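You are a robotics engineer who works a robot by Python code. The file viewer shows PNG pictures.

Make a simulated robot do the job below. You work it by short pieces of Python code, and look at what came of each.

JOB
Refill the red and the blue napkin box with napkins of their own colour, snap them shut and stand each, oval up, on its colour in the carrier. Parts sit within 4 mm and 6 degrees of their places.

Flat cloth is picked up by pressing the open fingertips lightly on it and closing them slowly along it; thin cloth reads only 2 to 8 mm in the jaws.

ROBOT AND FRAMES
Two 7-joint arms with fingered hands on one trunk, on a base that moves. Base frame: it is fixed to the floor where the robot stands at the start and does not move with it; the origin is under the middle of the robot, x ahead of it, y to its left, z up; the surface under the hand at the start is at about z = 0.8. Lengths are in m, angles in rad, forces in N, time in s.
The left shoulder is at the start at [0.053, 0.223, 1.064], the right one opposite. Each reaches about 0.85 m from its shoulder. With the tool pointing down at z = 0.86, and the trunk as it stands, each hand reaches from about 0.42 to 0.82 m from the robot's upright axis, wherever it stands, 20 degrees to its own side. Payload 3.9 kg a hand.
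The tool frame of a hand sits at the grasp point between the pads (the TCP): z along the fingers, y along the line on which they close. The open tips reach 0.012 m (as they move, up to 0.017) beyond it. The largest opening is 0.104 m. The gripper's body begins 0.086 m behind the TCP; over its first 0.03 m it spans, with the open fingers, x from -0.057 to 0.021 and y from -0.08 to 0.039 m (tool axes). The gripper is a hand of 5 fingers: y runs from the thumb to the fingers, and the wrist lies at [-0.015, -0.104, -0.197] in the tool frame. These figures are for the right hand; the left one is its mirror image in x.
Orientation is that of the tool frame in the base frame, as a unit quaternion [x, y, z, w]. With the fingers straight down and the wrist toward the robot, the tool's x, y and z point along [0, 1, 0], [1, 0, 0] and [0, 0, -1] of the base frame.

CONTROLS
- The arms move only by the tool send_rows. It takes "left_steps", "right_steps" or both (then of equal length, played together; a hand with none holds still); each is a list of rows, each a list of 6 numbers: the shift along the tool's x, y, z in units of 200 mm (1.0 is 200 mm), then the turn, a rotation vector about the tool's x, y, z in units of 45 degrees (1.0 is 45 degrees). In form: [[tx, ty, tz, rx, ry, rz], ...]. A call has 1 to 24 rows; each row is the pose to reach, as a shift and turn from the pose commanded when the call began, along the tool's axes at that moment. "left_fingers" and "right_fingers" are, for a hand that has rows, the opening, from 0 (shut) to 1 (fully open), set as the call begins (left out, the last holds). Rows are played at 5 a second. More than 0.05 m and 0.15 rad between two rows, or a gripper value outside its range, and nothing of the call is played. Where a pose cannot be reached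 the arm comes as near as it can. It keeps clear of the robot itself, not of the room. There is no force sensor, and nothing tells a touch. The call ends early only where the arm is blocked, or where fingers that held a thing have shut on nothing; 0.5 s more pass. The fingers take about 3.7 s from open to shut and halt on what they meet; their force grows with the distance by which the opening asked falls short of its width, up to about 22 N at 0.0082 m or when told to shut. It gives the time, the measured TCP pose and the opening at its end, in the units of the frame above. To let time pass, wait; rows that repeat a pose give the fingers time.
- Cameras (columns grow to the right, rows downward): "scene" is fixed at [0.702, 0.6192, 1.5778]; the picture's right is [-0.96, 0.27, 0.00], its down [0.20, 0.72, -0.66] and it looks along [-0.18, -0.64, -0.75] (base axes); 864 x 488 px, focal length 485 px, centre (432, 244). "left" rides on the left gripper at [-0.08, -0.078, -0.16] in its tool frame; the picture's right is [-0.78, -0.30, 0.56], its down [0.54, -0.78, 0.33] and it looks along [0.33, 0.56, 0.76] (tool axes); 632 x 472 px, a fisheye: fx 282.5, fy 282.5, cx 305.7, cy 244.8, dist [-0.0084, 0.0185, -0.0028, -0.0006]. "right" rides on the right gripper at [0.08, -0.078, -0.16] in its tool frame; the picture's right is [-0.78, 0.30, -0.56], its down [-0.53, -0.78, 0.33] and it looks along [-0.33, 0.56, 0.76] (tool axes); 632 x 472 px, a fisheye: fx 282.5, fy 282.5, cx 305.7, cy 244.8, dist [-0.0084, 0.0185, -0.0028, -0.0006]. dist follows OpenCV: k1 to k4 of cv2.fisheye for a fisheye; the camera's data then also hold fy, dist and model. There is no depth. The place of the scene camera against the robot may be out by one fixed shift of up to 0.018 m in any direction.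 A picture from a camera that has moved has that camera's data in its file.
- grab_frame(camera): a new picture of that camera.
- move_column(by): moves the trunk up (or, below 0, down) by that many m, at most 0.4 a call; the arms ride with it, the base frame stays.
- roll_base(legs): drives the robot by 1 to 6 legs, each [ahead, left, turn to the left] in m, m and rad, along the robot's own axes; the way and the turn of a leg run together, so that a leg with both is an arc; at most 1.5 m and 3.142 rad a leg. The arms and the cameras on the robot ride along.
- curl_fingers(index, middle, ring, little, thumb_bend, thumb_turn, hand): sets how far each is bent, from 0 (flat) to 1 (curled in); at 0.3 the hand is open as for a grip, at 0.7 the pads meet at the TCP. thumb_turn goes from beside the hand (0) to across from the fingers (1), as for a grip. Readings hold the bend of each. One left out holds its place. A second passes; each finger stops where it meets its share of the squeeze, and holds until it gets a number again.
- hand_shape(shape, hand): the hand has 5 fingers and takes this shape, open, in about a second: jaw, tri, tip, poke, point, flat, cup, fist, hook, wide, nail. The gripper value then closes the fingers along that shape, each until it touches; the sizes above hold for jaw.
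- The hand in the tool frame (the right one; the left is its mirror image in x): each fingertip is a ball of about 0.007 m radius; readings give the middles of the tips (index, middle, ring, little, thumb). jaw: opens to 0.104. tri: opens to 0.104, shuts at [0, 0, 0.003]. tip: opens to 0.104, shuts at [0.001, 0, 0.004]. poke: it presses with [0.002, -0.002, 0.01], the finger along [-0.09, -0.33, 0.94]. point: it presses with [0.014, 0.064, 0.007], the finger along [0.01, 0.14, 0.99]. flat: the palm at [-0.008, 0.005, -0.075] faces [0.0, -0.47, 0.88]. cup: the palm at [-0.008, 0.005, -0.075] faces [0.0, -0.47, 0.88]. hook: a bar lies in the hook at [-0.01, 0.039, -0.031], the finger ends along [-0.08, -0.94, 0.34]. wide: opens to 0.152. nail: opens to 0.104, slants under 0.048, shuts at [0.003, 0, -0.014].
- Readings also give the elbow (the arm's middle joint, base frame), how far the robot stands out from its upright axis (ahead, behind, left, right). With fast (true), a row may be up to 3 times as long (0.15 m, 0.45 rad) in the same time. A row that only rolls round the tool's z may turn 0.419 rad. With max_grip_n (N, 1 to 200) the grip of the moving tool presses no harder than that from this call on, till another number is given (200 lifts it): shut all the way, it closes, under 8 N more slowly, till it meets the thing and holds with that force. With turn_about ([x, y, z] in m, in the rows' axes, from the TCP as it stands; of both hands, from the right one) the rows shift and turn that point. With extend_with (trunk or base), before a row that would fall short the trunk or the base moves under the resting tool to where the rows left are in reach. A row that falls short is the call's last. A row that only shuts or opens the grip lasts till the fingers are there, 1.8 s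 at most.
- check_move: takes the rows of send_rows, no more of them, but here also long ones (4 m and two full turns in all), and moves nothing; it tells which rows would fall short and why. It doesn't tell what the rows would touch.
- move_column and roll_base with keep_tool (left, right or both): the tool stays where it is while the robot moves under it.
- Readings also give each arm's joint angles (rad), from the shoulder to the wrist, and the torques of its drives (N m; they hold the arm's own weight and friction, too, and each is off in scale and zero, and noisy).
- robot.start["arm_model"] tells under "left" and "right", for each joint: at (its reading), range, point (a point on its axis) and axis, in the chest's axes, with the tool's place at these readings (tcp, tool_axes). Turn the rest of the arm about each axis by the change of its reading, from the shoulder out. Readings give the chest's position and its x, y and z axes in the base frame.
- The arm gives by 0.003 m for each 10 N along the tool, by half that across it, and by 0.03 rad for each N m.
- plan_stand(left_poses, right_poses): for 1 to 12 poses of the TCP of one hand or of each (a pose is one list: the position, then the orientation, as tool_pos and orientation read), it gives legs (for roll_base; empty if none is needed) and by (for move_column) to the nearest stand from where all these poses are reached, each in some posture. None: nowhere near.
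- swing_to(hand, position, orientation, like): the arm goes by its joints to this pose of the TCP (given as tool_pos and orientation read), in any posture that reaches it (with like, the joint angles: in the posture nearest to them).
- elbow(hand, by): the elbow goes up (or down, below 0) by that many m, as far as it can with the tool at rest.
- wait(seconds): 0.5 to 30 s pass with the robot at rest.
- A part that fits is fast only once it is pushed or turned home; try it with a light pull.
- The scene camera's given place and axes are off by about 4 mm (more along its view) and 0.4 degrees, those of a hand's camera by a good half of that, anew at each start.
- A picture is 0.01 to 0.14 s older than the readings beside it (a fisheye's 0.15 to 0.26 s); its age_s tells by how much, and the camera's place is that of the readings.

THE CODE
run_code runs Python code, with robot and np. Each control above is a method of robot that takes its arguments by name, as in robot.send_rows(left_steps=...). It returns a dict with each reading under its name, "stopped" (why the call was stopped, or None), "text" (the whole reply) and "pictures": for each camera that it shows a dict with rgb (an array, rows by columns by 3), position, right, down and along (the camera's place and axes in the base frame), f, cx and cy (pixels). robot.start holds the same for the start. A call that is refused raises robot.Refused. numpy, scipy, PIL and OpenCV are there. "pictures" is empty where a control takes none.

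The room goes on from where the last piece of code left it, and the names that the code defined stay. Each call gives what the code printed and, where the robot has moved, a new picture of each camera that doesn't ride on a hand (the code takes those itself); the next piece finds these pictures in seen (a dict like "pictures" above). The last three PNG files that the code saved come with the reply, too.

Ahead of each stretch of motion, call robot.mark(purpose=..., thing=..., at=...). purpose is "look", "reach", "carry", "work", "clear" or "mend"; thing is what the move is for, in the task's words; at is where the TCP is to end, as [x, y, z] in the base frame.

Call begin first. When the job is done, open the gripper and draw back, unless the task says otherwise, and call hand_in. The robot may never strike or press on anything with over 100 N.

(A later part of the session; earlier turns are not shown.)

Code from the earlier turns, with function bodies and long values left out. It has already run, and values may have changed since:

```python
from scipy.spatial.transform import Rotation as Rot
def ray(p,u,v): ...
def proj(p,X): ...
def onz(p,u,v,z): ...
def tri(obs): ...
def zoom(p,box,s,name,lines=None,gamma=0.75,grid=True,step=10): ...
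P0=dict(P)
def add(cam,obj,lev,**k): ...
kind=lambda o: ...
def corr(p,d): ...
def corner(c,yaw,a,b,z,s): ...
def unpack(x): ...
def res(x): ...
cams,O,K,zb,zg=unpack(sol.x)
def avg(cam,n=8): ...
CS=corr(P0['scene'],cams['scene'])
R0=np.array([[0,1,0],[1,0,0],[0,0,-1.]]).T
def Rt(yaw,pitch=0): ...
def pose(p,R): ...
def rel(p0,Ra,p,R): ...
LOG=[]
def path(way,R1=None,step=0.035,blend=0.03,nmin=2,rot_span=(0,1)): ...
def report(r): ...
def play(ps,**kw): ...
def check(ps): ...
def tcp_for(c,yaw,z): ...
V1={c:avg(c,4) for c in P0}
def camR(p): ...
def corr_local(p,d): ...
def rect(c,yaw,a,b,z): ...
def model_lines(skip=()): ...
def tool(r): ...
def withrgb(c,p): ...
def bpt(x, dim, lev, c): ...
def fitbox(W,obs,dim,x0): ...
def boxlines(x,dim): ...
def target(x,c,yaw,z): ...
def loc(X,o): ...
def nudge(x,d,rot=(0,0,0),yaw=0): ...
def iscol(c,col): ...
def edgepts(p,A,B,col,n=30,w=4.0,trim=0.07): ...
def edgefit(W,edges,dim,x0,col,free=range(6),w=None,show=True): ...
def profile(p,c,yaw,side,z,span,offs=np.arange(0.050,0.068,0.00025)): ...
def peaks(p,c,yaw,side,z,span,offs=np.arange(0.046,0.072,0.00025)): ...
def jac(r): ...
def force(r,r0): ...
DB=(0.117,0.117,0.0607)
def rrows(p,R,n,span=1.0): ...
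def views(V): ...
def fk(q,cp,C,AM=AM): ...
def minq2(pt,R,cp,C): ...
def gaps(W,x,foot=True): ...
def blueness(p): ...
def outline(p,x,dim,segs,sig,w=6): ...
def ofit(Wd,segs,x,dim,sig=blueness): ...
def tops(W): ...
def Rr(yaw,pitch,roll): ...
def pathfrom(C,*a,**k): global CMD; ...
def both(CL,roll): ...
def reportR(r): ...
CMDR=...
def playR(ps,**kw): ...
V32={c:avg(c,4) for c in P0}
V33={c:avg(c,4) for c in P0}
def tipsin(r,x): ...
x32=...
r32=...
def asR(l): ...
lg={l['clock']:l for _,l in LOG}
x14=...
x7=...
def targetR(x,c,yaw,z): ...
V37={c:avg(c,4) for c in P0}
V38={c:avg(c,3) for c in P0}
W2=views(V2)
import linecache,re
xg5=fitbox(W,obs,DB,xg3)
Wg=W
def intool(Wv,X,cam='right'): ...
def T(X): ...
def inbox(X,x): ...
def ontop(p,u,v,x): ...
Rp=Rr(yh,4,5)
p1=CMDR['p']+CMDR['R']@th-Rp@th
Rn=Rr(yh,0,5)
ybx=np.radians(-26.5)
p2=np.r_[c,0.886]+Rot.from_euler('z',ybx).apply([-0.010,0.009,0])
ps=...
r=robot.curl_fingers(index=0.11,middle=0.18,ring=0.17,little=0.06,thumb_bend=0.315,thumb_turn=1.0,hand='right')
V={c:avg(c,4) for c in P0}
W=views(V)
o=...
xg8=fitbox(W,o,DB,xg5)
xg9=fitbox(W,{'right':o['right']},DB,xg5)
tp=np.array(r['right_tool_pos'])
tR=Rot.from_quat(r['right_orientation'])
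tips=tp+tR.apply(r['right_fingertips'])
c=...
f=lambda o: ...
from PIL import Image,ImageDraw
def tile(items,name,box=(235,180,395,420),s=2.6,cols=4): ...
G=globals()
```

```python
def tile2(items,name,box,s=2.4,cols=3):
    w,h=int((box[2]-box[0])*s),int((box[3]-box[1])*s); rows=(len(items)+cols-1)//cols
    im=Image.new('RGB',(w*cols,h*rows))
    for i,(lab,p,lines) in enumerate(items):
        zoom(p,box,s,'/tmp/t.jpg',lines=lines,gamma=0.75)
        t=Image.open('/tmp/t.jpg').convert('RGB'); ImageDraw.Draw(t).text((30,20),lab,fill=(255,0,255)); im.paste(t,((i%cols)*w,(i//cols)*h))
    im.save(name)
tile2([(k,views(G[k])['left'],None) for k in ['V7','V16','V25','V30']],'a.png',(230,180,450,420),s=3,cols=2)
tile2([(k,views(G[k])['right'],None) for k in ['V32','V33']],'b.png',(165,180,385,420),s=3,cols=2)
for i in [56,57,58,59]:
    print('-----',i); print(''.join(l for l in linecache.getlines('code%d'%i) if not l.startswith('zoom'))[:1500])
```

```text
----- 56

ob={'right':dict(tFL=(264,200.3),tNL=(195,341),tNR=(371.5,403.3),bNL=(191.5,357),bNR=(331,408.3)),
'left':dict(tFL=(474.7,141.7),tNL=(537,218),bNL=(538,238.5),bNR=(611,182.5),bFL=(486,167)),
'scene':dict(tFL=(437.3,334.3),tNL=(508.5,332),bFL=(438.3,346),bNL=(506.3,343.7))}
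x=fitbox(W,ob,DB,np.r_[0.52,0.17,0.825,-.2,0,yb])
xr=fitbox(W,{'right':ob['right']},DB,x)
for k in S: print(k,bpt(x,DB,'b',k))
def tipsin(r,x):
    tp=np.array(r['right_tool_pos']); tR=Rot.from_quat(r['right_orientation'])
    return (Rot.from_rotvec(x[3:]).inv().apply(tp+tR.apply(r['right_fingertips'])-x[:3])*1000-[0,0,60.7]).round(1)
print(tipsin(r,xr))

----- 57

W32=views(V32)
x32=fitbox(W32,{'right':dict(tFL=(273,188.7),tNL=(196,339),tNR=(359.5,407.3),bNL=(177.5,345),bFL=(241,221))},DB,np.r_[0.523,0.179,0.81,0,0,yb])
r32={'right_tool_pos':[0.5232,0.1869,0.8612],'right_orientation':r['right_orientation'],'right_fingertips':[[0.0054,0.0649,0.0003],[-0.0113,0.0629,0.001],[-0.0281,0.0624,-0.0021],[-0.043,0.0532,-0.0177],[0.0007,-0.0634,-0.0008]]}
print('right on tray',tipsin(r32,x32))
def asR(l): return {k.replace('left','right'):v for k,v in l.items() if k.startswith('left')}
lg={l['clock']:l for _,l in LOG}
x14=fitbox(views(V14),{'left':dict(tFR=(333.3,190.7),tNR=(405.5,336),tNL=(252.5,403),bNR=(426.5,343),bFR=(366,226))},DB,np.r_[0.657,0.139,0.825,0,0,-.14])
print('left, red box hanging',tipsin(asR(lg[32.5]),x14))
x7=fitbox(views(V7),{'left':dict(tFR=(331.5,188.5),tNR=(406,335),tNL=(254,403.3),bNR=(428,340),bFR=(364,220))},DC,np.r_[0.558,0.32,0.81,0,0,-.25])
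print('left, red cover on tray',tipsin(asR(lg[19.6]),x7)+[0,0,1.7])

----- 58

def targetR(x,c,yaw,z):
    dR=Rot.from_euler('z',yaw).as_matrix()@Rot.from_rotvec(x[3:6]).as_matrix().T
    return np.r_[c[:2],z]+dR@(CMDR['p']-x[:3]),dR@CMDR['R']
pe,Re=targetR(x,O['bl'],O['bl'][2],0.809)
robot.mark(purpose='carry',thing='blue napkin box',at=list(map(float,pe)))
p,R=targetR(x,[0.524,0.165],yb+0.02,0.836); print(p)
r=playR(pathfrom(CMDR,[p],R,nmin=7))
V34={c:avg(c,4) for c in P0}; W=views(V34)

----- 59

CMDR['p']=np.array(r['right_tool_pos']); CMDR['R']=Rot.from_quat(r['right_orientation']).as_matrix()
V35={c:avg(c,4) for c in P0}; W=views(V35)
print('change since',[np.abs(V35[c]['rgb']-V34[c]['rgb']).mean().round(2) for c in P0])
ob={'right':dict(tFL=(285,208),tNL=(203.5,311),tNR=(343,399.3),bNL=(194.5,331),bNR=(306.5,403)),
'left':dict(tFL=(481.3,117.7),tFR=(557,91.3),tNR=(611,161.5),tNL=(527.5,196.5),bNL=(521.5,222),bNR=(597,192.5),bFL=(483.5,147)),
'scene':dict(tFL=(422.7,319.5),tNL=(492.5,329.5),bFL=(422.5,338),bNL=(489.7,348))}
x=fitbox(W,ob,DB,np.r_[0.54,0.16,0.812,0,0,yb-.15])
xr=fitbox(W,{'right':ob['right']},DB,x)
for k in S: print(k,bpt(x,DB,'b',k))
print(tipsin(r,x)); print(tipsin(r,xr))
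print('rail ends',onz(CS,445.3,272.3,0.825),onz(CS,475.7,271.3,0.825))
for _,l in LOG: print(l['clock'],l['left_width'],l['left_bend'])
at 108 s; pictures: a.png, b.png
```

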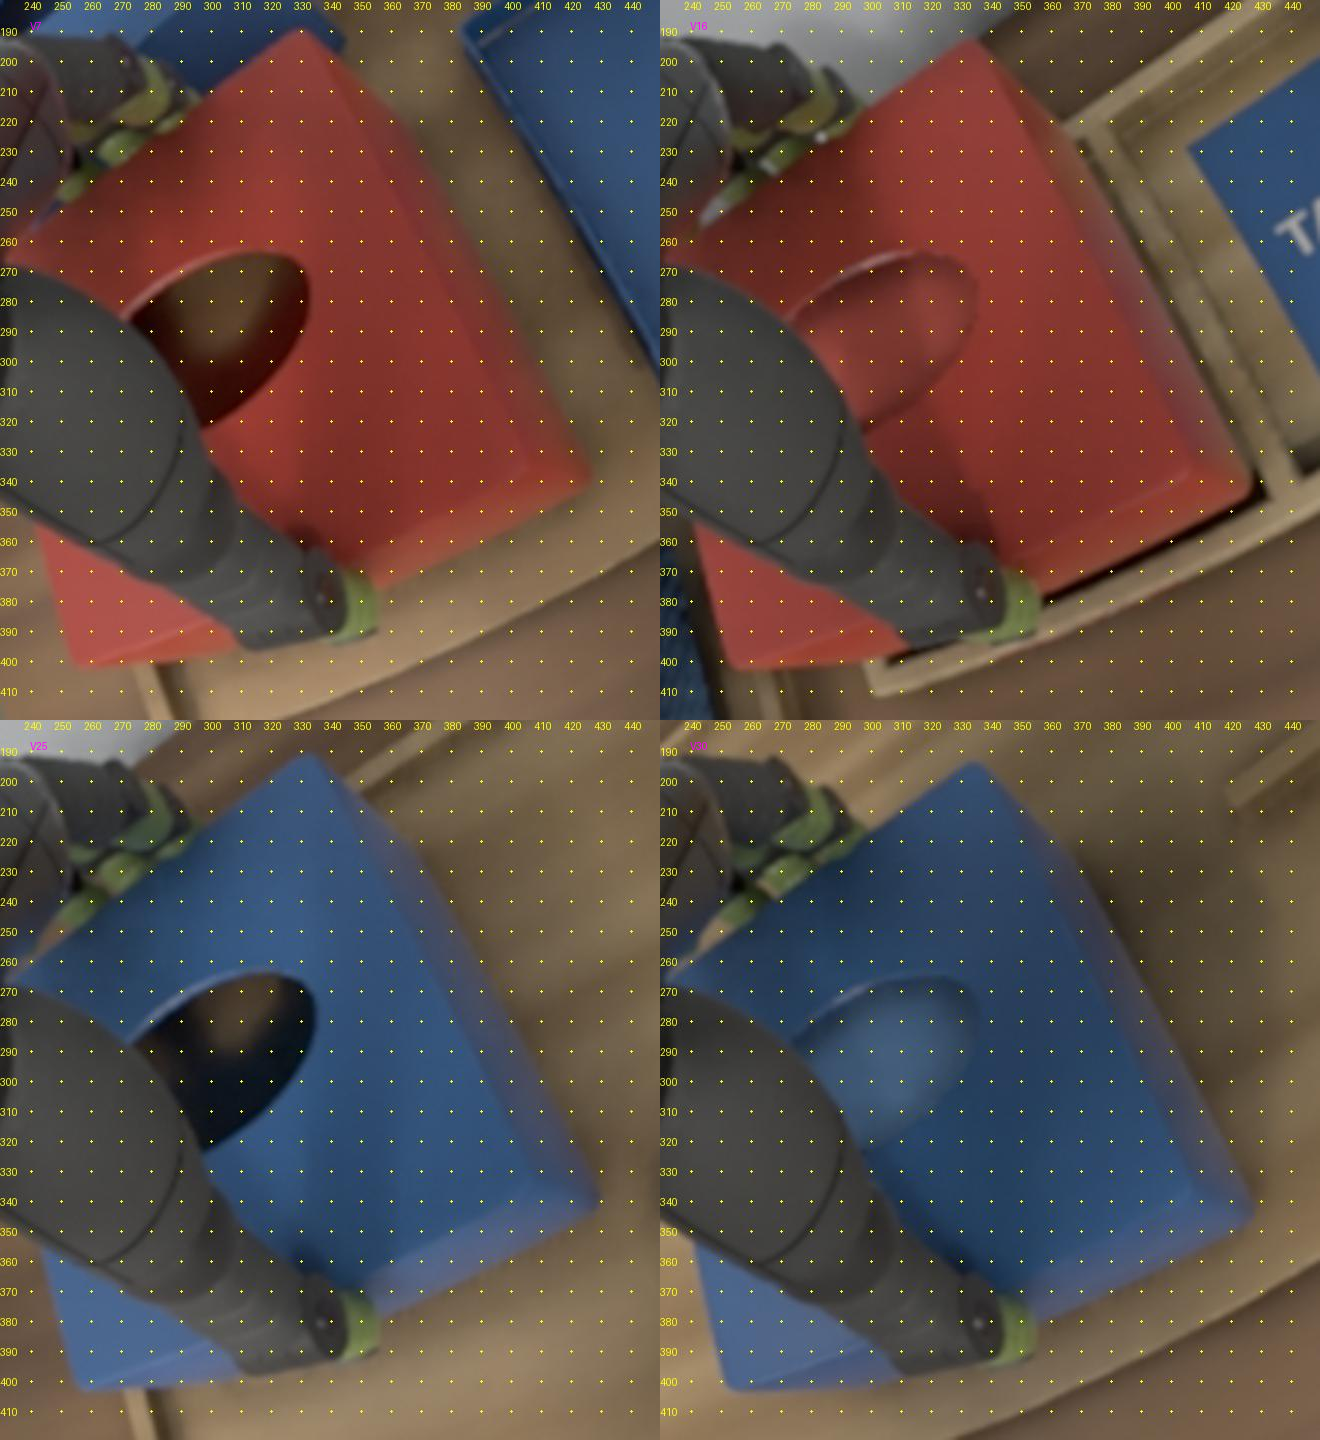

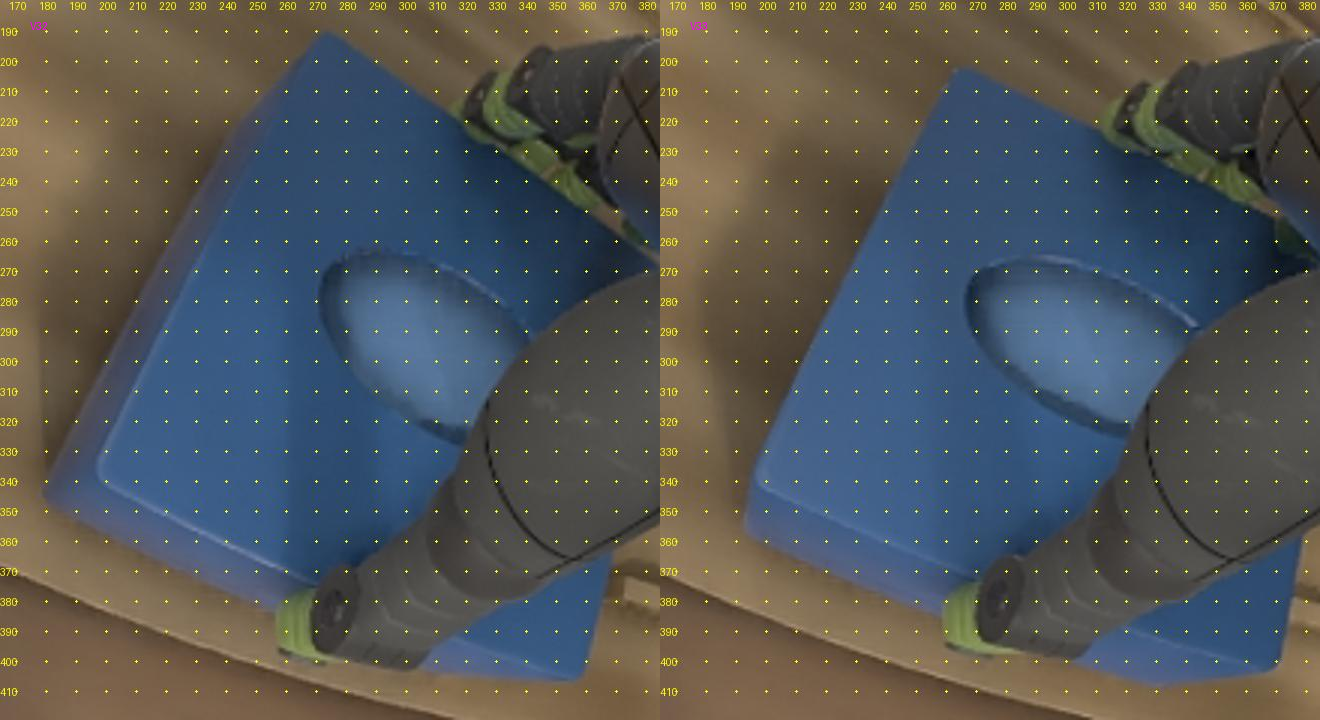

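```python
print('right V32',tipsin(r32,x32).tolist())
print('left hang',tipsin(asR(lg[32.5]),x14).tolist())
print('left cover tray',(tipsin(asR(lg[19.6]),x7)+[0,0,1.7]).round(1).tolist())
for lab,rr,xx in [('r32',r32,x32),('l14',asR(lg[32.5]),x14),('l7',asR(lg[19.6]),x7)]:
    Rh=Rot.from_matrix(Rot.from_quat(rr['right_orientation']).as_matrix()@R0.T)
    print(lab,'hand in box ypr',(Rot.from_rotvec(xx[3:]).inv()*Rh).as_euler('ZYX',degrees=True).round(1))
for _,l in LOG: print(l['clock'],l['left_tool_pos'][2],l['left_width'],l['left_bend'],(np.array(l['left_fingertips'])[:,1:]*1000).round(1).tolist(),l['left_joint torques'])
```

```text
right V32 [[64.9, 9.8, -9.8], [63.0, -6.9, -10.7], [62.5, -23.7, -7.8], [52.8, -38.8, 7.3], [-63.3, 4.6, -13.2]]
left hang [[63.3, -18.9, -4.1], [62.1, -0.8, -8.4], [62.2, 14.1, -2.8], [53.5, 31.5, 12.8], [-66.2, -10.4, -10.3]]
left cover tray [[63.6, -14.4, -6.5], [62.6, 2.4, -7.4], [62.5, 19.0, -5.4], [55.6, 34.1, 12.3], [-65.5, -8.2, -10.2]]
r32 hand in box ypr [ 0.2 -2.   0.6]
l14 hand in box ypr [-0.8 -3.  -0.4]
l7 hand in box ypr [-0.9 -1.5  1.1]
3.9 0.899 0.132 [0.22, 0.22, 0.2, 0.13, 0.0, 1.0] [[73.1, -6.1], [72.9, -5.7], [74.5, -9.1], [70.1, -30.6], [-73.6, -7.5]] [12.21, 0.32, 4.89, 0.26, -0.75, 0.41, 0.05]
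5.1 0.8485 0.125 [0.27, 0.25, 0.24, 0.17, 0.02, 1.0] [[66.6, -3.3], [67.5, -1.8], [68.7, -4.7], [66.4, -26.2], [-66.1, -2.3]] [11.38, 0.03, 4.07, 1.21, -1.0, 0.6, 0.1]
6.3 0.8515 0.1106 [0.26, 0.29, 0.31, 0.3, 0.38, 0.97] [[64.4, 0.2], [62.5, 2.3], [59.4, 0.5], [55.8, -19.1], [-61.6, 0.2]] [11.1, -0.65, 3.36, 0.5, -0.6, 0.25, 0.15]
7.8 0.9145 0.109 [0.3, 0.3, 0.31, 0.31, 0.36, 0.97] [[60.5, 1.0], [60.2, 3.5], [59.2, 0.2], [56.8, -19.3], [-60.7, 1.0]] [12.79, 0.05, 4.19, -0.91, -0.95, 0.75, 0.05]
10.6 0.8643 0.1001 [0.29, 0.29, 0.3, 0.33, 0.36, 0.97] [[63.1, 1.1], [60.6, 2.8], [59.9, 0.4], [55.2, -18.0], [-59.3, 0.9]] [14.18, 1.21, 4.39, 1.1, -0.63, 1.2, 0.09]
12.4 0.8458 0.0996 [0.28, 0.29, 0.3, 0.32, 0.36, 0.97] [[63.7, -0.6], [60.6, 2.8], [59.9, 0.4], [56.3, -18.4], [-58.2, 1.4]] [11.59, -0.15, 2.88, 0.71, -0.1, 0.67, 0.05]
13.1 0.8445 0.1103 [0.27, 0.28, 0.28, 0.31, 0.34, 0.97] [[66.2, -0.8], [62.6, 0.4], [62.0, -1.4], [57.3, -19.6], [-63.2, 0.2]] [13.22, 0.79, 4.1, 1.01, -0.55, 0.9, 0.02]
17.4 0.8866 0.131 [0.23, 0.23, 0.21, 0.17, 0.0, 1.0] [[72.2, -6.4], [72.0, -4.4], [73.0, -7.5], [65.2, -26.1], [-72.4, -6.1]] [10.01, 1.67, 5.26, 0.46, -0.4, 1.11, 0.1]
18.5 0.8561 0.131 [0.23, 0.23, 0.21, 0.17, 0.0, 1.0] [[72.2, -6.4], [72.0, -4.4], [73.0, -7.5], [65.2, -26.1], [-72.4, -6.1]] [9.82, 1.92, 4.4, -0.08, -0.36, 1.14, 0.14]
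19.6 0.8563 0.117 [0.27, 0.27, 0.26, 0.28, 0.38, 0.97] [[66.1, -1.9], [64.8, -0.7], [64.5, -2.4], [57.9, -19.9], [-63.1, -1.5]] [8.85, 2.6, 3.86, 0.77, -0.4, 1.14, 0.05]
22.1 0.9378 0.1127 [0.26, 0.26, 0.26, 0.31, 0.38, 0.97] [[66.1, -1.9], [66.4, 1.7], [65.8, -3.4], [55.9, -18.8], [-61.5, -0.3]] [10.21, 1.14, 4.84, 0.07, -0.41, 1.22, 0.08]
24.6 0.9185 0.1128 [0.26, 0.27, 0.26, 0.31, 0.38, 0.97] [[65.0, -1.2], [64.7, 2.6], [65.0, -2.7], [55.9, -18.8], [-61.5, -0.3]] [14.38, 0.34, 4.58, 0.6, -0.74, 1.18, 0.08]
27.2 0.8759 0.1127 [0.27, 0.27, 0.27, 0.31, 0.38, 0.97] [[66.3, -1.1], [64.7, 2.6], [64.6, -1.7], [55.9, -18.8], [-63.2, -0.8]] [14.47, 0.4, 4.57, 1.06, -0.55, 1.12, -0.03]
29.4 0.8626 0.112 [0.27, 0.27, 0.27, 0.31, 0.38, 0.97] [[66.3, -1.1], [63.2, 1.9], [63.6, -2.1], [55.9, -18.8], [-63.4, -0.1]] [14.15, -0.61, 4.85, 0.5, -0.6, 1.13, 0.06]
30.5 0.8593 0.1117 [0.26, 0.27, 0.27, 0.31, 0.38, 0.97] [[66.3, -1.1], [63.2, 1.9], [64.1, -2.4], [55.9, -18.8], [-62.6, 0.1]] [10.63, -0.39, 2.55, 0.6, 0.16, 0.11, -0.05]
31.2 0.8582 0.1115 [0.26, 0.27, 0.27, 0.31, 0.38, 0.97] [[66.3, -1.1], [64.4, 1.5], [64.1, -2.4], [55.9, -18.8], [-62.6, 0.1]] [7.08, -0.6, 0.56, 0.46, 0.49, -0.29, -0.01]
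32.5 0.8743 0.1113 [0.27, 0.27, 0.27, 0.31, 0.38, 0.97] [[65.6, -1.0], [63.9, 3.1], [64.1, -2.6], [55.9, -18.8], [-64.2, -1.6]] [16.38, 0.43, 4.94, 0.8, -0.56, 1.14, 0.04]
37.1 0.9571 0.1111 [0.27, 0.27, 0.27, 0.31, 0.38, 0.97] [[64.5, -1.4], [63.9, 3.1], [64.1, -2.6], [55.9, -18.8], [-63.5, -0.8]] [15.56, 1.62, 2.86, -0.03, -0.77, 1.08, 0.12]
40.5 0.8797 0.111 [0.27, 0.27, 0.27, 0.31, 0.38, 0.97] [[64.5, -1.4], [63.9, 3.1], [64.1, -2.6], [55.9, -18.8], [-63.5, -0.8]] [15.79, -0.45, 2.05, 2.19, -0.95, 1.22, 0.06]
42.4 0.8634 0.1117 [0.27, 0.27, 0.27, 0.31, 0.38, 0.97] [[64.8, -1.7], [62.8, 1.4], [64.5, -2.8], [55.9, -18.8], [-63.5, -0.8]] [11.17, 1.88, 1.48, -0.83, -0.59, -0.15, -0.09]
44.7 0.8588 0.1121 [0.27, 0.27, 0.27, 0.31, 0.38, 0.97] [[64.9, -0.6], [62.8, 1.4], [65.3, -3.0], [55.9, -18.8], [-63.0, -0.1]] [13.76, -0.21, 2.8, -0.18, -0.34, 0.43, -0.04]
45.9 0.8569 0.132 [0.21, 0.22, 0.2, 0.13, 0.0, 1.0] [[72.1, -7.7], [73.8, -4.3], [74.8, -8.9], [69.0, -27.3], [-74.6, -6.3]] [14.81, 0.91, 2.72, 0.32, -0.74, 0.97, 0.1]
48.5 0.8872 0.1321 [0.22, 0.22, 0.2, 0.13, 0.0, 1.0] [[71.9, -5.5], [73.6, -5.5], [74.8, -8.9], [69.0, -27.3], [-74.6, -6.3]] [14.21, 0.56, 4.02, -0.15, -0.83, 0.66, 0.09]
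49.8 0.8565 0.1203 [0.26, 0.25, 0.24, 0.23, 0.03, 0.98] [[66.1, -1.6], [67.8, -1.0], [68.6, -3.9], [61.9, -23.1], [-68.1, -2.6]] [14.43, -0.35, 4.29, -0.94, -0.92, 0.86, 0.07]
51.1 0.8556 0.1087 [0.28, 0.3, 0.3, 0.34, 0.36, 0.97] [[63.2, 1.4], [59.4, 2.4], [58.8, -0.9], [54.5, -16.7], [-60.5, 1.0]] [13.81, 0.49, 4.44, -0.36, -0.69, 0.62, 0.0]
52.7 0.8839 0.0999 [0.27, 0.29, 0.29, 0.34, 0.36, 0.97] [[63.2, 1.4], [60.8, 2.1], [61.1, -0.1], [54.5, -16.7], [-59.7, 0.9]] [14.9, 0.17, 5.19, -0.32, -0.79, 0.75, 0.08]
55.0 0.8668 0.0996 [0.28, 0.29, 0.29, 0.34, 0.36, 0.97] [[63.2, 1.4], [60.8, 2.1], [61.1, -0.1], [54.5, -16.7], [-58.0, 0.7]] [10.36, -0.32, 4.44, -1.22, -0.89, 1.01, 0.06]
56.6 0.8479 0.0999 [0.28, 0.29, 0.29, 0.34, 0.36, 0.97] [[63.2, 1.4], [60.8, 2.1], [61.2, -1.2], [54.5, -16.7], [-59.1, 0.9]] [8.96, 0.11, 3.39, -0.05, -0.63, 0.82, 0.01]
58.2 0.846 0.1322 [0.22, 0.22, 0.21, 0.17, 0.0, 1.0] [[72.4, -6.0], [73.2, -3.6], [73.1, -8.0], [66.1, -26.2], [-73.7, -6.1]] [9.54, -0.71, 4.6, -0.12, -0.79, 0.73, 0.13]
61.1 0.8845 0.1322 [0.22, 0.23, 0.21, 0.17, 0.0, 1.0] [[72.4, -6.0], [73.2, -3.6], [73.1, -8.0], [66.1, -26.2], [-73.7, -6.1]] [13.47, -0.15, 3.9, 0.26, -0.41, 1.3, 0.09]
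62.4 0.8564 0.1322 [0.22, 0.23, 0.21, 0.17, 0.0, 1.0] [[72.4, -6.0], [73.2, -3.6], [73.1, -8.0], [66.1, -26.2], [-73.7, -6.1]] [13.23, -0.44, 4.11, 0.1, -0.37, 1.4, 0.11]
63.6 0.858 0.116 [0.27, 0.27, 0.27, 0.3, 0.38, 0.97] [[64.3, -1.4], [64.1, 1.3], [63.4, -2.3], [57.5, -19.1], [-64.2, -1.3]] [12.79, -0.14, 3.24, -0.19, -0.16, 0.84, 0.05]
65.2 0.9325 0.1151 [0.27, 0.27, 0.27, 0.3, 0.38, 0.97] [[64.3, -1.4], [64.1, 1.3], [64.1, -3.1], [57.5, -19.1], [-62.9, -0.5]] [13.97, -1.47, 4.72, -0.35, -0.26, 1.18, 0.01]
67.4 0.9169 0.1141 [0.27, 0.27, 0.27, 0.3, 0.38, 0.97] [[65.1, -1.0], [64.1, 1.3], [64.1, -3.1], [57.5, -19.1], [-63.1, -1.1]] [10.25, -0.78, 4.02, -1.17, -0.78, 1.06, 0.02]
69.5 0.8803 0.1148 [0.27, 0.28, 0.27, 0.3, 0.21, 0.97] [[65.1, -1.0], [64.0, 1.6], [63.9, -2.1], [57.5, -19.1], [-63.1, -1.1]] [9.91, -0.54, 4.53, -0.11, -0.79, 1.17, 0.05]
71.6 0.8627 0.1158 [0.28, 0.28, 0.28, 0.3, 0.19, 0.97] [[63.8, -0.6], [62.9, 2.1], [63.4, -1.7], [57.5, -19.1], [-63.1, -1.1]] [10.0, -0.35, 4.38, -0.66, -0.7, 1.04, 0.03]
72.8 0.8584 0.1164 [0.28, 0.28, 0.28, 0.3, 0.18, 0.97] [[63.8, -0.6], [62.9, 2.1], [63.4, -1.7], [57.5, -19.1], [-63.1, -1.1]] [4.8, -1.09, 1.1, -0.61, -0.04, 0.25, -0.07]
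73.7 0.8594 0.1258 [0.25, 0.25, 0.24, 0.27, 0.01, 1.0] [[69.1, -4.5], [68.2, -2.4], [68.1, -5.1], [59.9, -21.3], [-70.3, -3.5]] [9.62, 0.26, 3.88, -0.35, -0.82, 0.95, 0.12]
80.5 0.9788 0.1332 [0.22, 0.22, 0.2, 0.16, 0.0, 1.0] [[73.8, -6.1], [74.1, -5.1], [74.3, -9.1], [66.8, -26.4], [-72.7, -6.9]] [7.79, -2.81, 4.49, -0.23, -0.2, 1.23, 0.06]
at 108 s; pictures: none, as the robot has not moved
```

```python
for k in ['FL','NL','FR','NR']: print(k,bpt(xg8,DB,'b',k).round(4),loc(bpt(xg8,DB,'b',k),'tr'))
for uv in [(200,373.5),(250,386.7),(340,404)]: print('rim',loc(onz(W['right'],*uv,0.820),'tr'))
for uv in [(570,237),(600,212)]: print('rim',loc(onz(W['left'],*uv,0.820),'tr'))
print('rails',[inbox(onz(CS,*uv,0.825),xg8) for uv in [(445.3,272.3),(475.7,271.3)]])
ybx=np.radians(-26.55); Rn=Rr(ybx+np.radians(7),-3,5)
top=bpt(xg8,DB,'t','FL')/2+bpt(xg8,DB,'t','NR')/2; print(top)
xflat=np.r_[top[:2],0.810,0,0,ybx]
pn=np.r_[top[:2],0.8585]+Rot.from_euler('z',ybx).apply([0.001,0.0095,0])-[-0.0003,0.0022,0]
for lab,tt in [('open',[[0.0069,0.0719,-0.0057],[-0.0104,0.0718,-0.0044],[-0.0273,0.0724,-0.008],[-0.0425,0.0693,-0.0294],[0.0003,-0.0727,-0.0075]]),('shut',r32['right_fingertips'])]:
    print(lab,tipsin(dict(right_tool_pos=pn+[-0.0003,0.0022,0.0005],right_orientation=Rot.from_matrix(Rn).as_quat(),right_fingertips=tt),xflat).tolist())
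ps=pathfrom(CMDR,[np.r_[pn[:2],0.886],pn],Rn,nmin=7,blend=0.006,rot_span=(0,0.6))
print(pn,robot.check_move(right_steps=[rel(CMDR['p'],CMDR['R'],*a) for a in ps])['text']); print([a[0].round(4) for a in ps])
```

```text
FL [0.5962 0.1928 0.8117] [-14.2  28.7 811.7]
NL [0.4916 0.2451 0.8126] [-127.3   58.4  812.6]
FR [0.5439 0.0882 0.8087] [-43.9 -84.5 808.7]
NR [0.4393 0.1405 0.8095] [-157.1  -54.8  809.5]
rim [-159.4   38.2  820. ]
rim [-158.5   -4.8  820. ]
rim [-158.1  -97.4  820. ]
rim [-161.1   17.7  820. ]
rim [-160.2  -36.8  820. ]
rails [array([ 60.9, -81.5, -43.7]), array([  3.8, -95.2, -43.8])]
[0.5175 0.1651 0.8713]
open [[71.2, 24.5, -1.7], [73.3, 7.6, -4.5], [75.9, -9.4, -2.3], [73.8, -26.8, 17.5], [-71.4, 0.3, -8.0]]
shut [[64.7, 22.8, -8.1], [64.8, 6.1, -10.4], [66.3, -10.9, -8.8], [58.4, -28.2, 5.0], [-62.0, 2.4, -14.2]]
[0.5229 0.1709 0.8585] every row is in reach
right fingertips at the last pose, as now bent (base frame): [[0.602, 0.153, 0.874], [0.586, 0.138, 0.862], [0.583, 0.12, 0.867], [0.574, 0.096, 0.893], [0.469, 0.193, 0.854]]
[array([0.5155, 0.1749, 0.886 ]), array([0.5201, 0.1724, 0.8856]), array([0.5229, 0.1709, 0.8804]), array([0.5229, 0.1709, 0.8736]), array([0.5229, 0.1709, 0.8671]), array([0.5229, 0.1709, 0.8618]), array([0.5229, 0.1709, 0.8585])]
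at 108 s; pictures: scene
```

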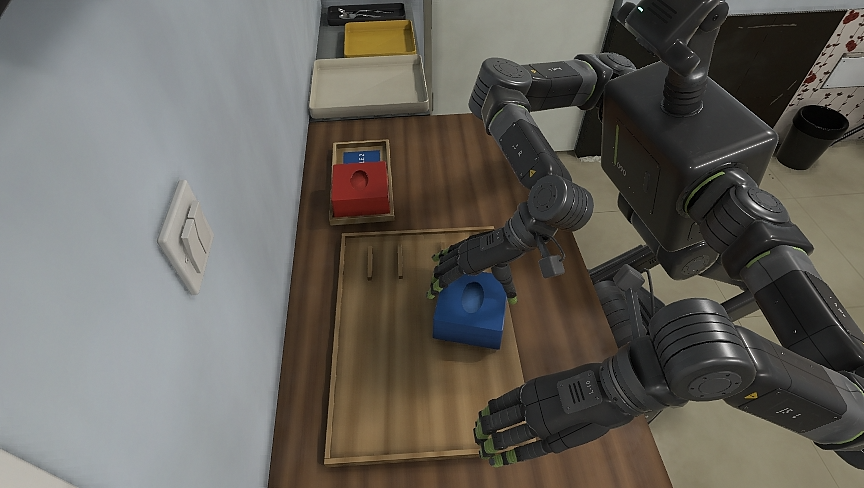

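```python
pn=pn+Rot.from_euler('z',ybx).apply([-0.001,0,0]); pn[2]=0.858
pa=np.r_[pn[:2],0.885]
ps=pathfrom(CMDR,[pa],Rn,nmin=4)+pathfrom({'p':pa,'R':Rn},[pn],Rn,nmin=4)
robot.mark(purpose='reach',thing='blue napkin box',at=[float(v) for v in pn])
r=playR(ps,right_fingers=0.87); print(tipsin(r,xflat).tolist())
if not r['stopped'] and r['right_tool_pos'][2]<0.8605:
    r=playR([(pn,Rn)],right_fingers=0.68,max_grip_n=20); print(tipsin(r,xflat).tolist())
V={c:avg(c,4) for c in P0}; V={c:avg(c,4) for c in P0}; W=views(V)
zoom(W['right'],(160,170,420,440),4,'a.png')
zoom(W['left'],(470,70,630,240),6,'c.png')
zoom(W['scene'],(410,255,530,360),9,'b.png')
```

```text
R t 110.4 stopped None pos [0.5244 0.1727 0.8592] err mm [2.4 1.4 1.2] rot err [-0.2   0.1   0.26] w 0.1324
 tips [[0.0062, 0.0724, -0.0064], [-0.011, 0.073, -0.0057], [-0.0278, 0.0734, -0.0088], [-0.0428, 0.0686, -0.0279], [0.0003, -0.074, -0.007]] [0.22, 0.22, 0.2, 0.13, 0.0, 1.0]
 q [2.054, -0.246, -1.635, 1.344, 1.136, -1.67, 1.927] tau [13.74, 2.53, 6.2, -2.02, -1.03, -0.03, 0.09] elbow [0.3843, -0.1242, 1.064]
[[73.4, 24.7, -0.9], [76.3, 7.8, -3.0], [78.8, -9.0, -1.3], [75.2, -26.2, 16.3], [-70.8, 0.3, -8.3]]
R t 111.6 stopped None pos [0.5235 0.173  0.8594] err mm [1.5 1.7 1.4] rot err [-0.13  0.01  0.26] w 0.1179
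 tips [[0.006, 0.0668, -0.0016], [-0.0115, 0.0648, -0.0004], [-0.026, 0.0633, -0.0007], [-0.0423, 0.0571, -0.0197], [-0.0005, -0.0642, -0.0002]] [0.27, 0.27, 0.28, 0.3, 0.17, 0.97]
 q [2.054, -0.246, -1.634, 1.344, 1.136, -1.67, 1.925] tau [13.07, 2.0, 6.51, -2.33, -0.53, -0.05, -0.07] elbow [0.3843, -0.1242, 1.064]
[[67.2, 24.0, -5.7], [67.5, 6.6, -8.4], [67.9, -7.9, -9.5], [63.1, -26.6, 7.7], [-61.7, 1.2, -14.5]]
at 112 s; pictures: scene, a.png, c.png, b.png
```

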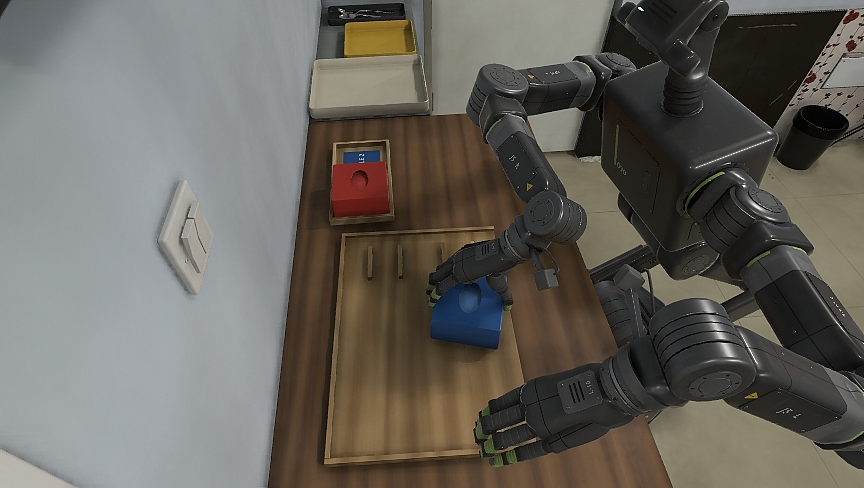

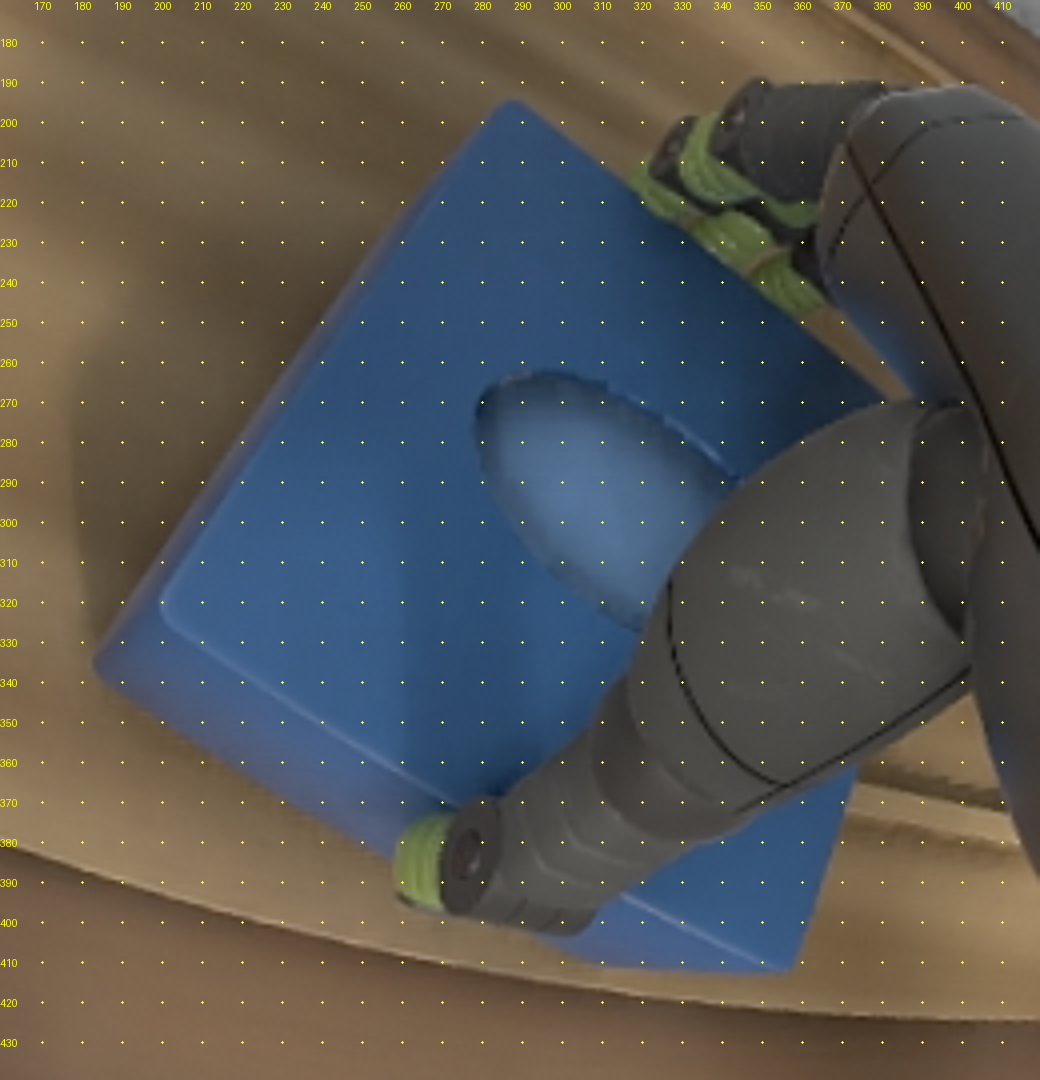

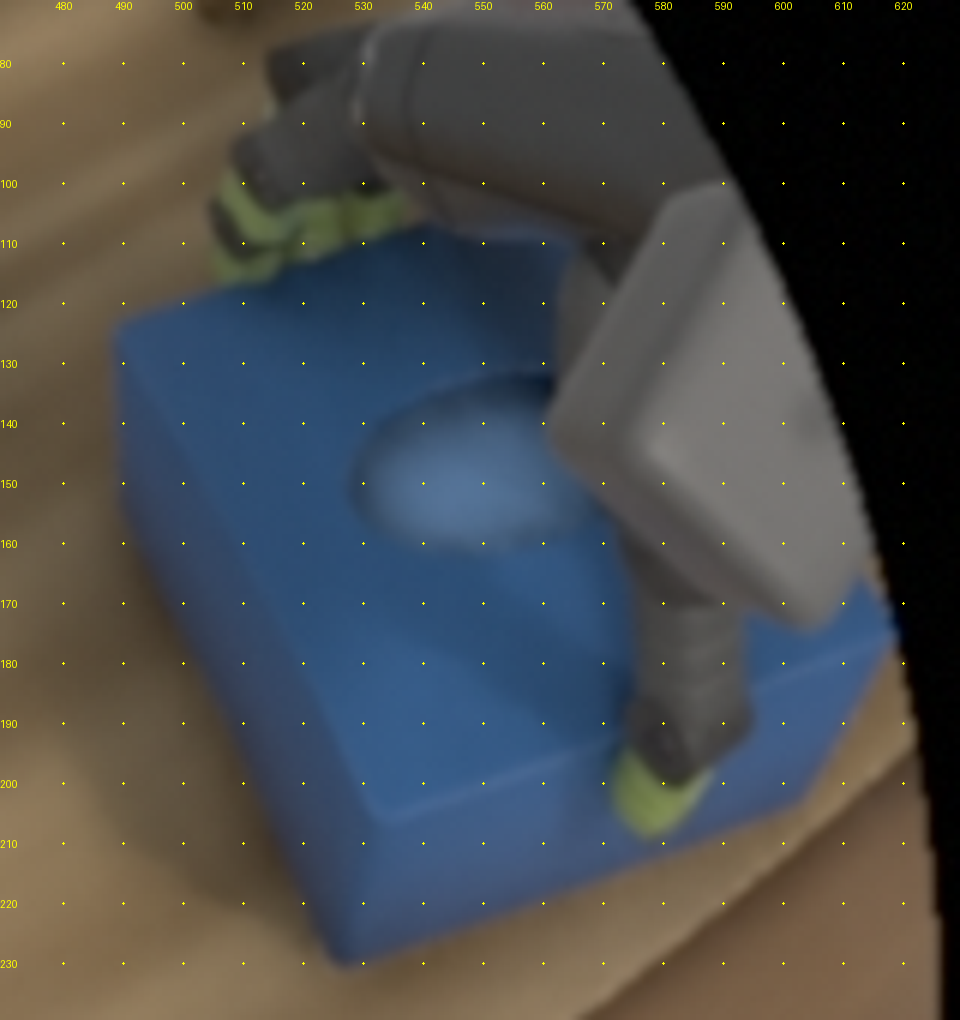

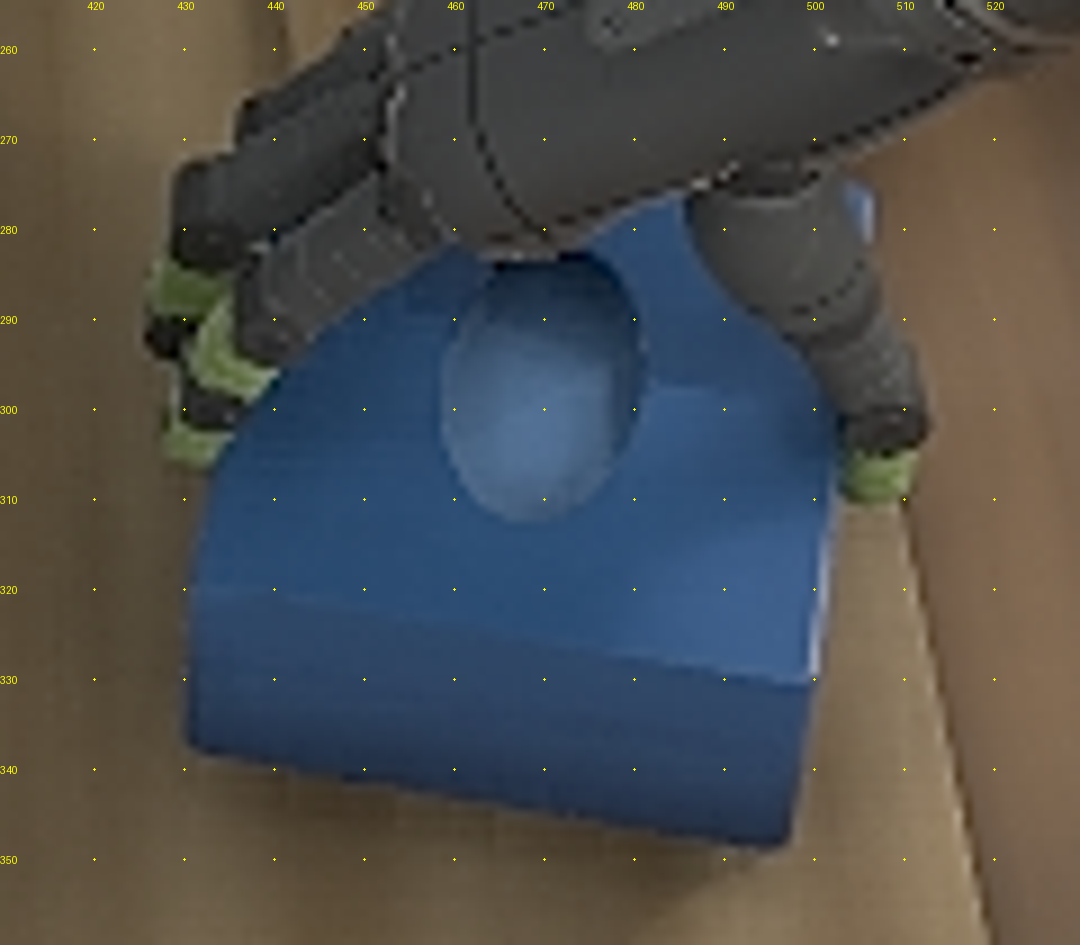

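```python
Vg=V; Wg=W; rg=r
og={'right':dict(tFL=(287,192.7),tNL=(198,323.7),tNR=(357.3,413),bNL=(181,336.7),bNR=(308,410.5))}
xg10=fitbox(W,og,DB,xg8); print(tipsin(r,xg10).tolist())
p1=CMDR['p']+[0,0,0.011]
robot.mark(purpose='carry',thing='blue napkin box',at=[float(O['bl'][0]),float(O['bl'][1]+0.009),0.858])
r=playR(pathfrom(CMDR,[p1],Rn,nmin=3))
V={c:avg(c,4) for c in P0}; W=views(V)
zoom(W['right'],(160,170,420,440),4,'a.png')
zoom(W['left'],(470,70,630,240),6,'c.png')
zoom(W['scene'],(410,255,530,360),9,'b.png')
```

```text
bottom centre [0.5209 0.1658 0.8103] yaw,pitch,roll [-26.13   1.35   1.67] rms 0.44
[-0.3 -0.2  0.1 -0.4  0.2  0.8  0.4  0.5 -0.5 -0.6]
[[63.3, 23.0, -5.1], [63.6, 5.5, -7.4], [63.9, -9.1, -7.9], [58.6, -27.1, 9.7], [-65.5, 0.8, -16.4]]
R t 112.7 stopped None pos [0.5215 0.1746 0.869 ] err mm [-0.5  3.3  0. ] rot err [-0.13  0.01  0.26] w 0.1151
 tips [[0.0059, 0.0663, -0.0011], [-0.0108, 0.064, 0.0005], [-0.0274, 0.0621, -0.001], [-0.0425, 0.0567, -0.0201], [0.0006, -0.0634, -0.0013]] [0.26, 0.27, 0.28, 0.32, 0.38, 0.97]
 q [2.07, -0.243, -1.616, 1.346, 1.145, -1.684, 1.916] tau [15.08, 2.58, 7.2, -2.68, -1.03, -0.18, -0.03] elbow [0.3837, -0.1243, 1.0721]
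at 113 s; pictures: scene, a.png, c.png, b.png
```

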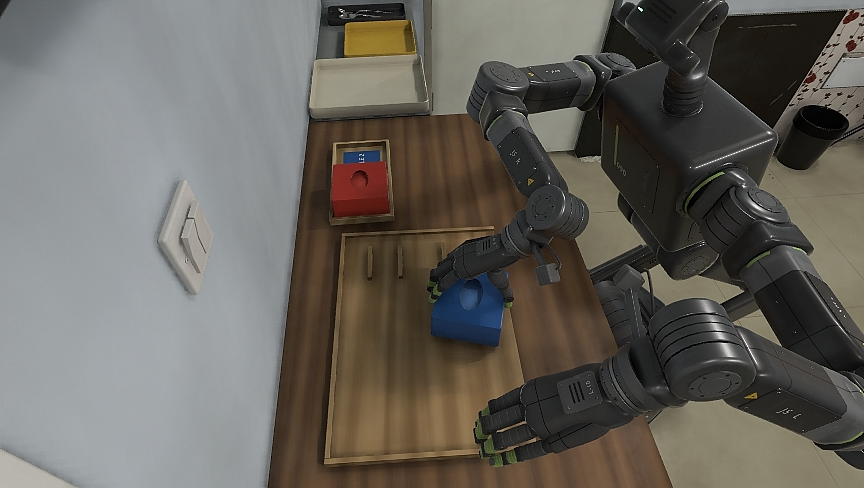

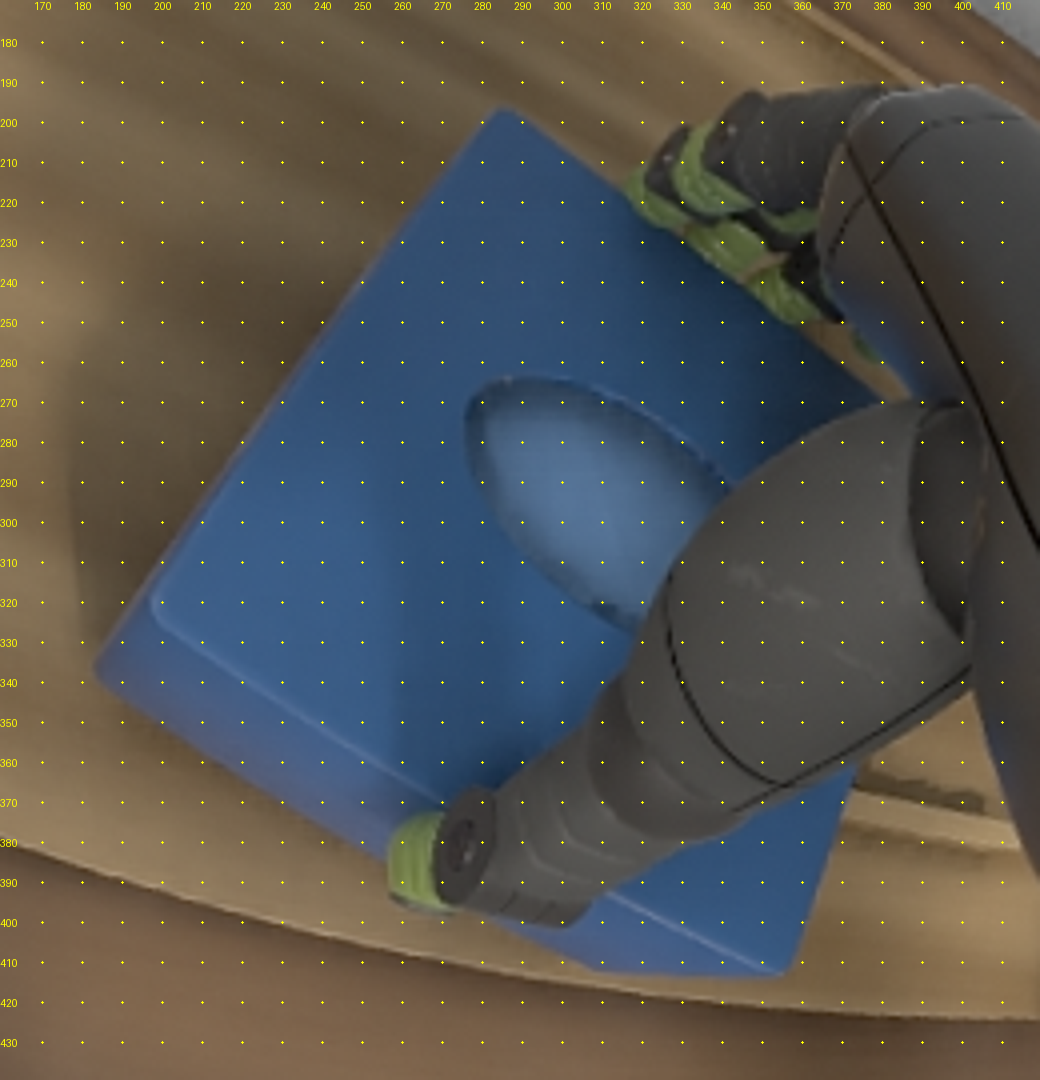

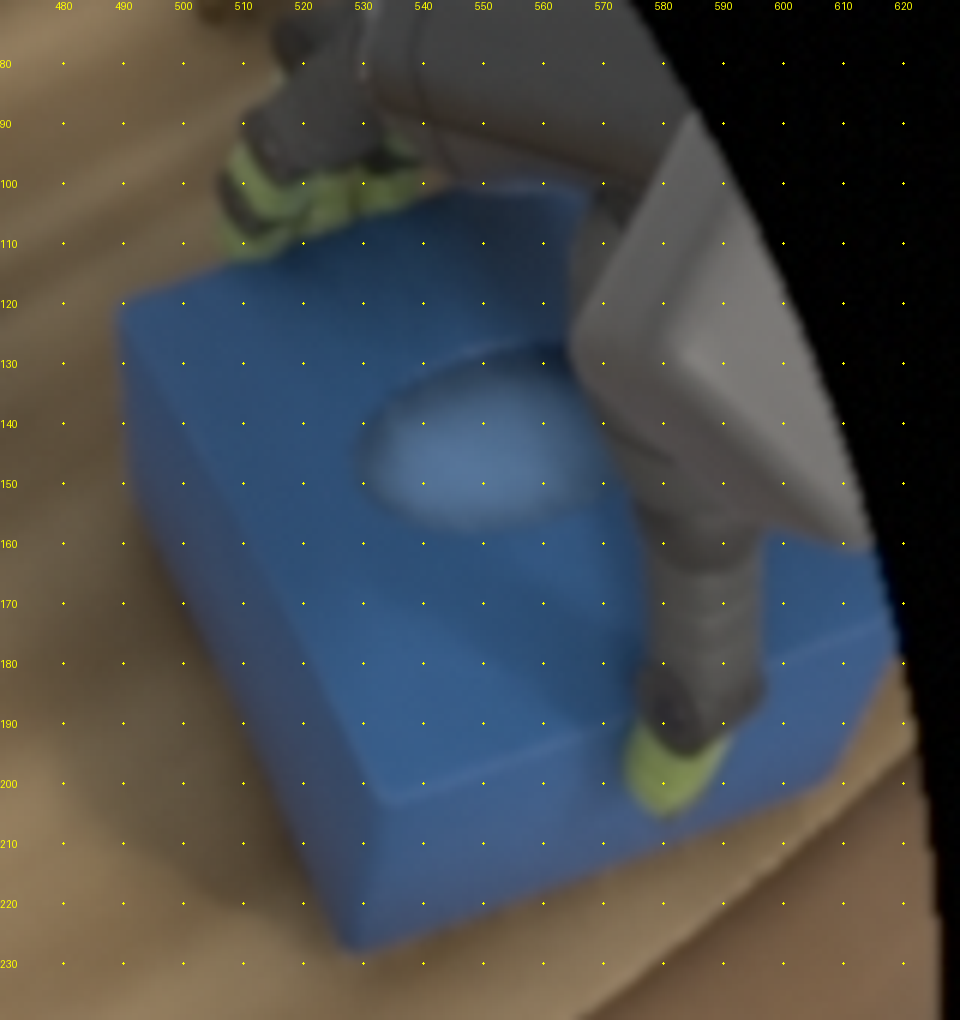

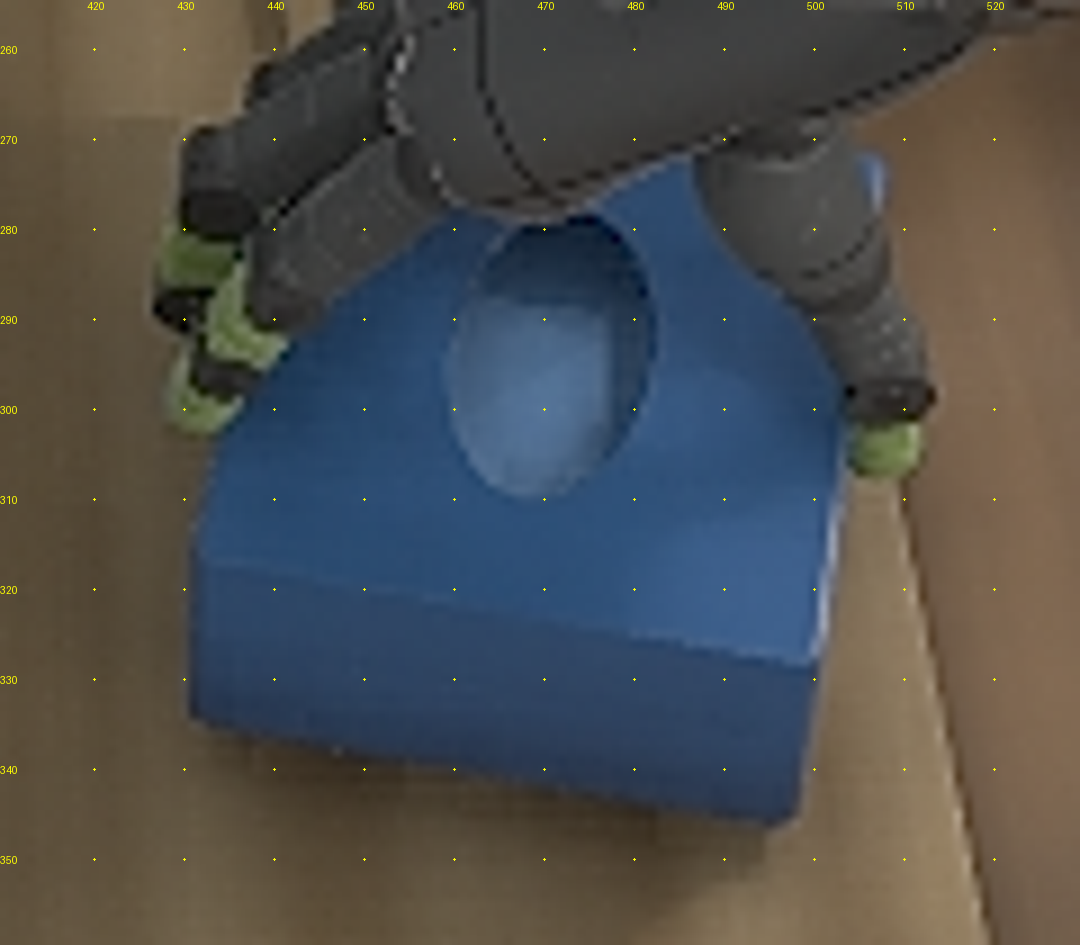

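```python
Vh=V; Wh=W
oh={'right':dict(tFL=(284.5,194.7),tNL=(195.8,322.7),tNR=(356.8,414.3),bNL=(181.3,337.5),bNR=(308,412))}
xh1=fitbox(W,oh,DB,xg10); print(tipsin(r,xh1).tolist())
r=robot.wait(seconds=1.0); reportR(r)
V={c:avg(c,4) for c in P0}; W=views(V)
zoom(W['right'],(160,170,420,440),4,'a.png',lines=boxlines(xh1,DB))
tile([('tray',Wg['right']['rgb'],0),('lift',Wh['right']['rgb'],0),('wait',W['right']['rgb'],0)],'b.png',box=(175,180,395,420),cols=3)
```

```text
bottom centre [0.5179 0.1656 0.8186] yaw,pitch,roll [-26.61   1.98   0.27] rms 0.31
[ 0.2 -0.1 -0.1 -0.3 -0.1  0.1  0.   0.8 -0.1 -0.4]
[[62.1, 24.1, -3.1], [62.2, 7.5, -6.1], [62.4, -9.3, -6.1], [57.6, -26.6, 11.3], [-65.4, 2.3, -14.5]]
R t 113.8 stopped None pos [0.5215 0.1744 0.8694] err mm [-0.5  3.1  0.4] rot err [-0.13  0.01  0.26] w 0.1132
 tips [[0.0064, 0.067, -0.002], [-0.0109, 0.0652, 0.0011], [-0.0271, 0.0636, -0.0012], [-0.0425, 0.0567, -0.0201], [0.0007, -0.0622, -0.0006]] [0.25, 0.27, 0.28, 0.32, 0.38, 0.97]
 q [2.07, -0.243, -1.616, 1.346, 1.145, -1.686, 1.916] tau [14.56, 2.68, 6.91, -2.33, -1.18, -0.16, 0.0] elbow [0.3813, -0.1242, 1.0716]
at 114 s; pictures: scene, a.png, b.png
```

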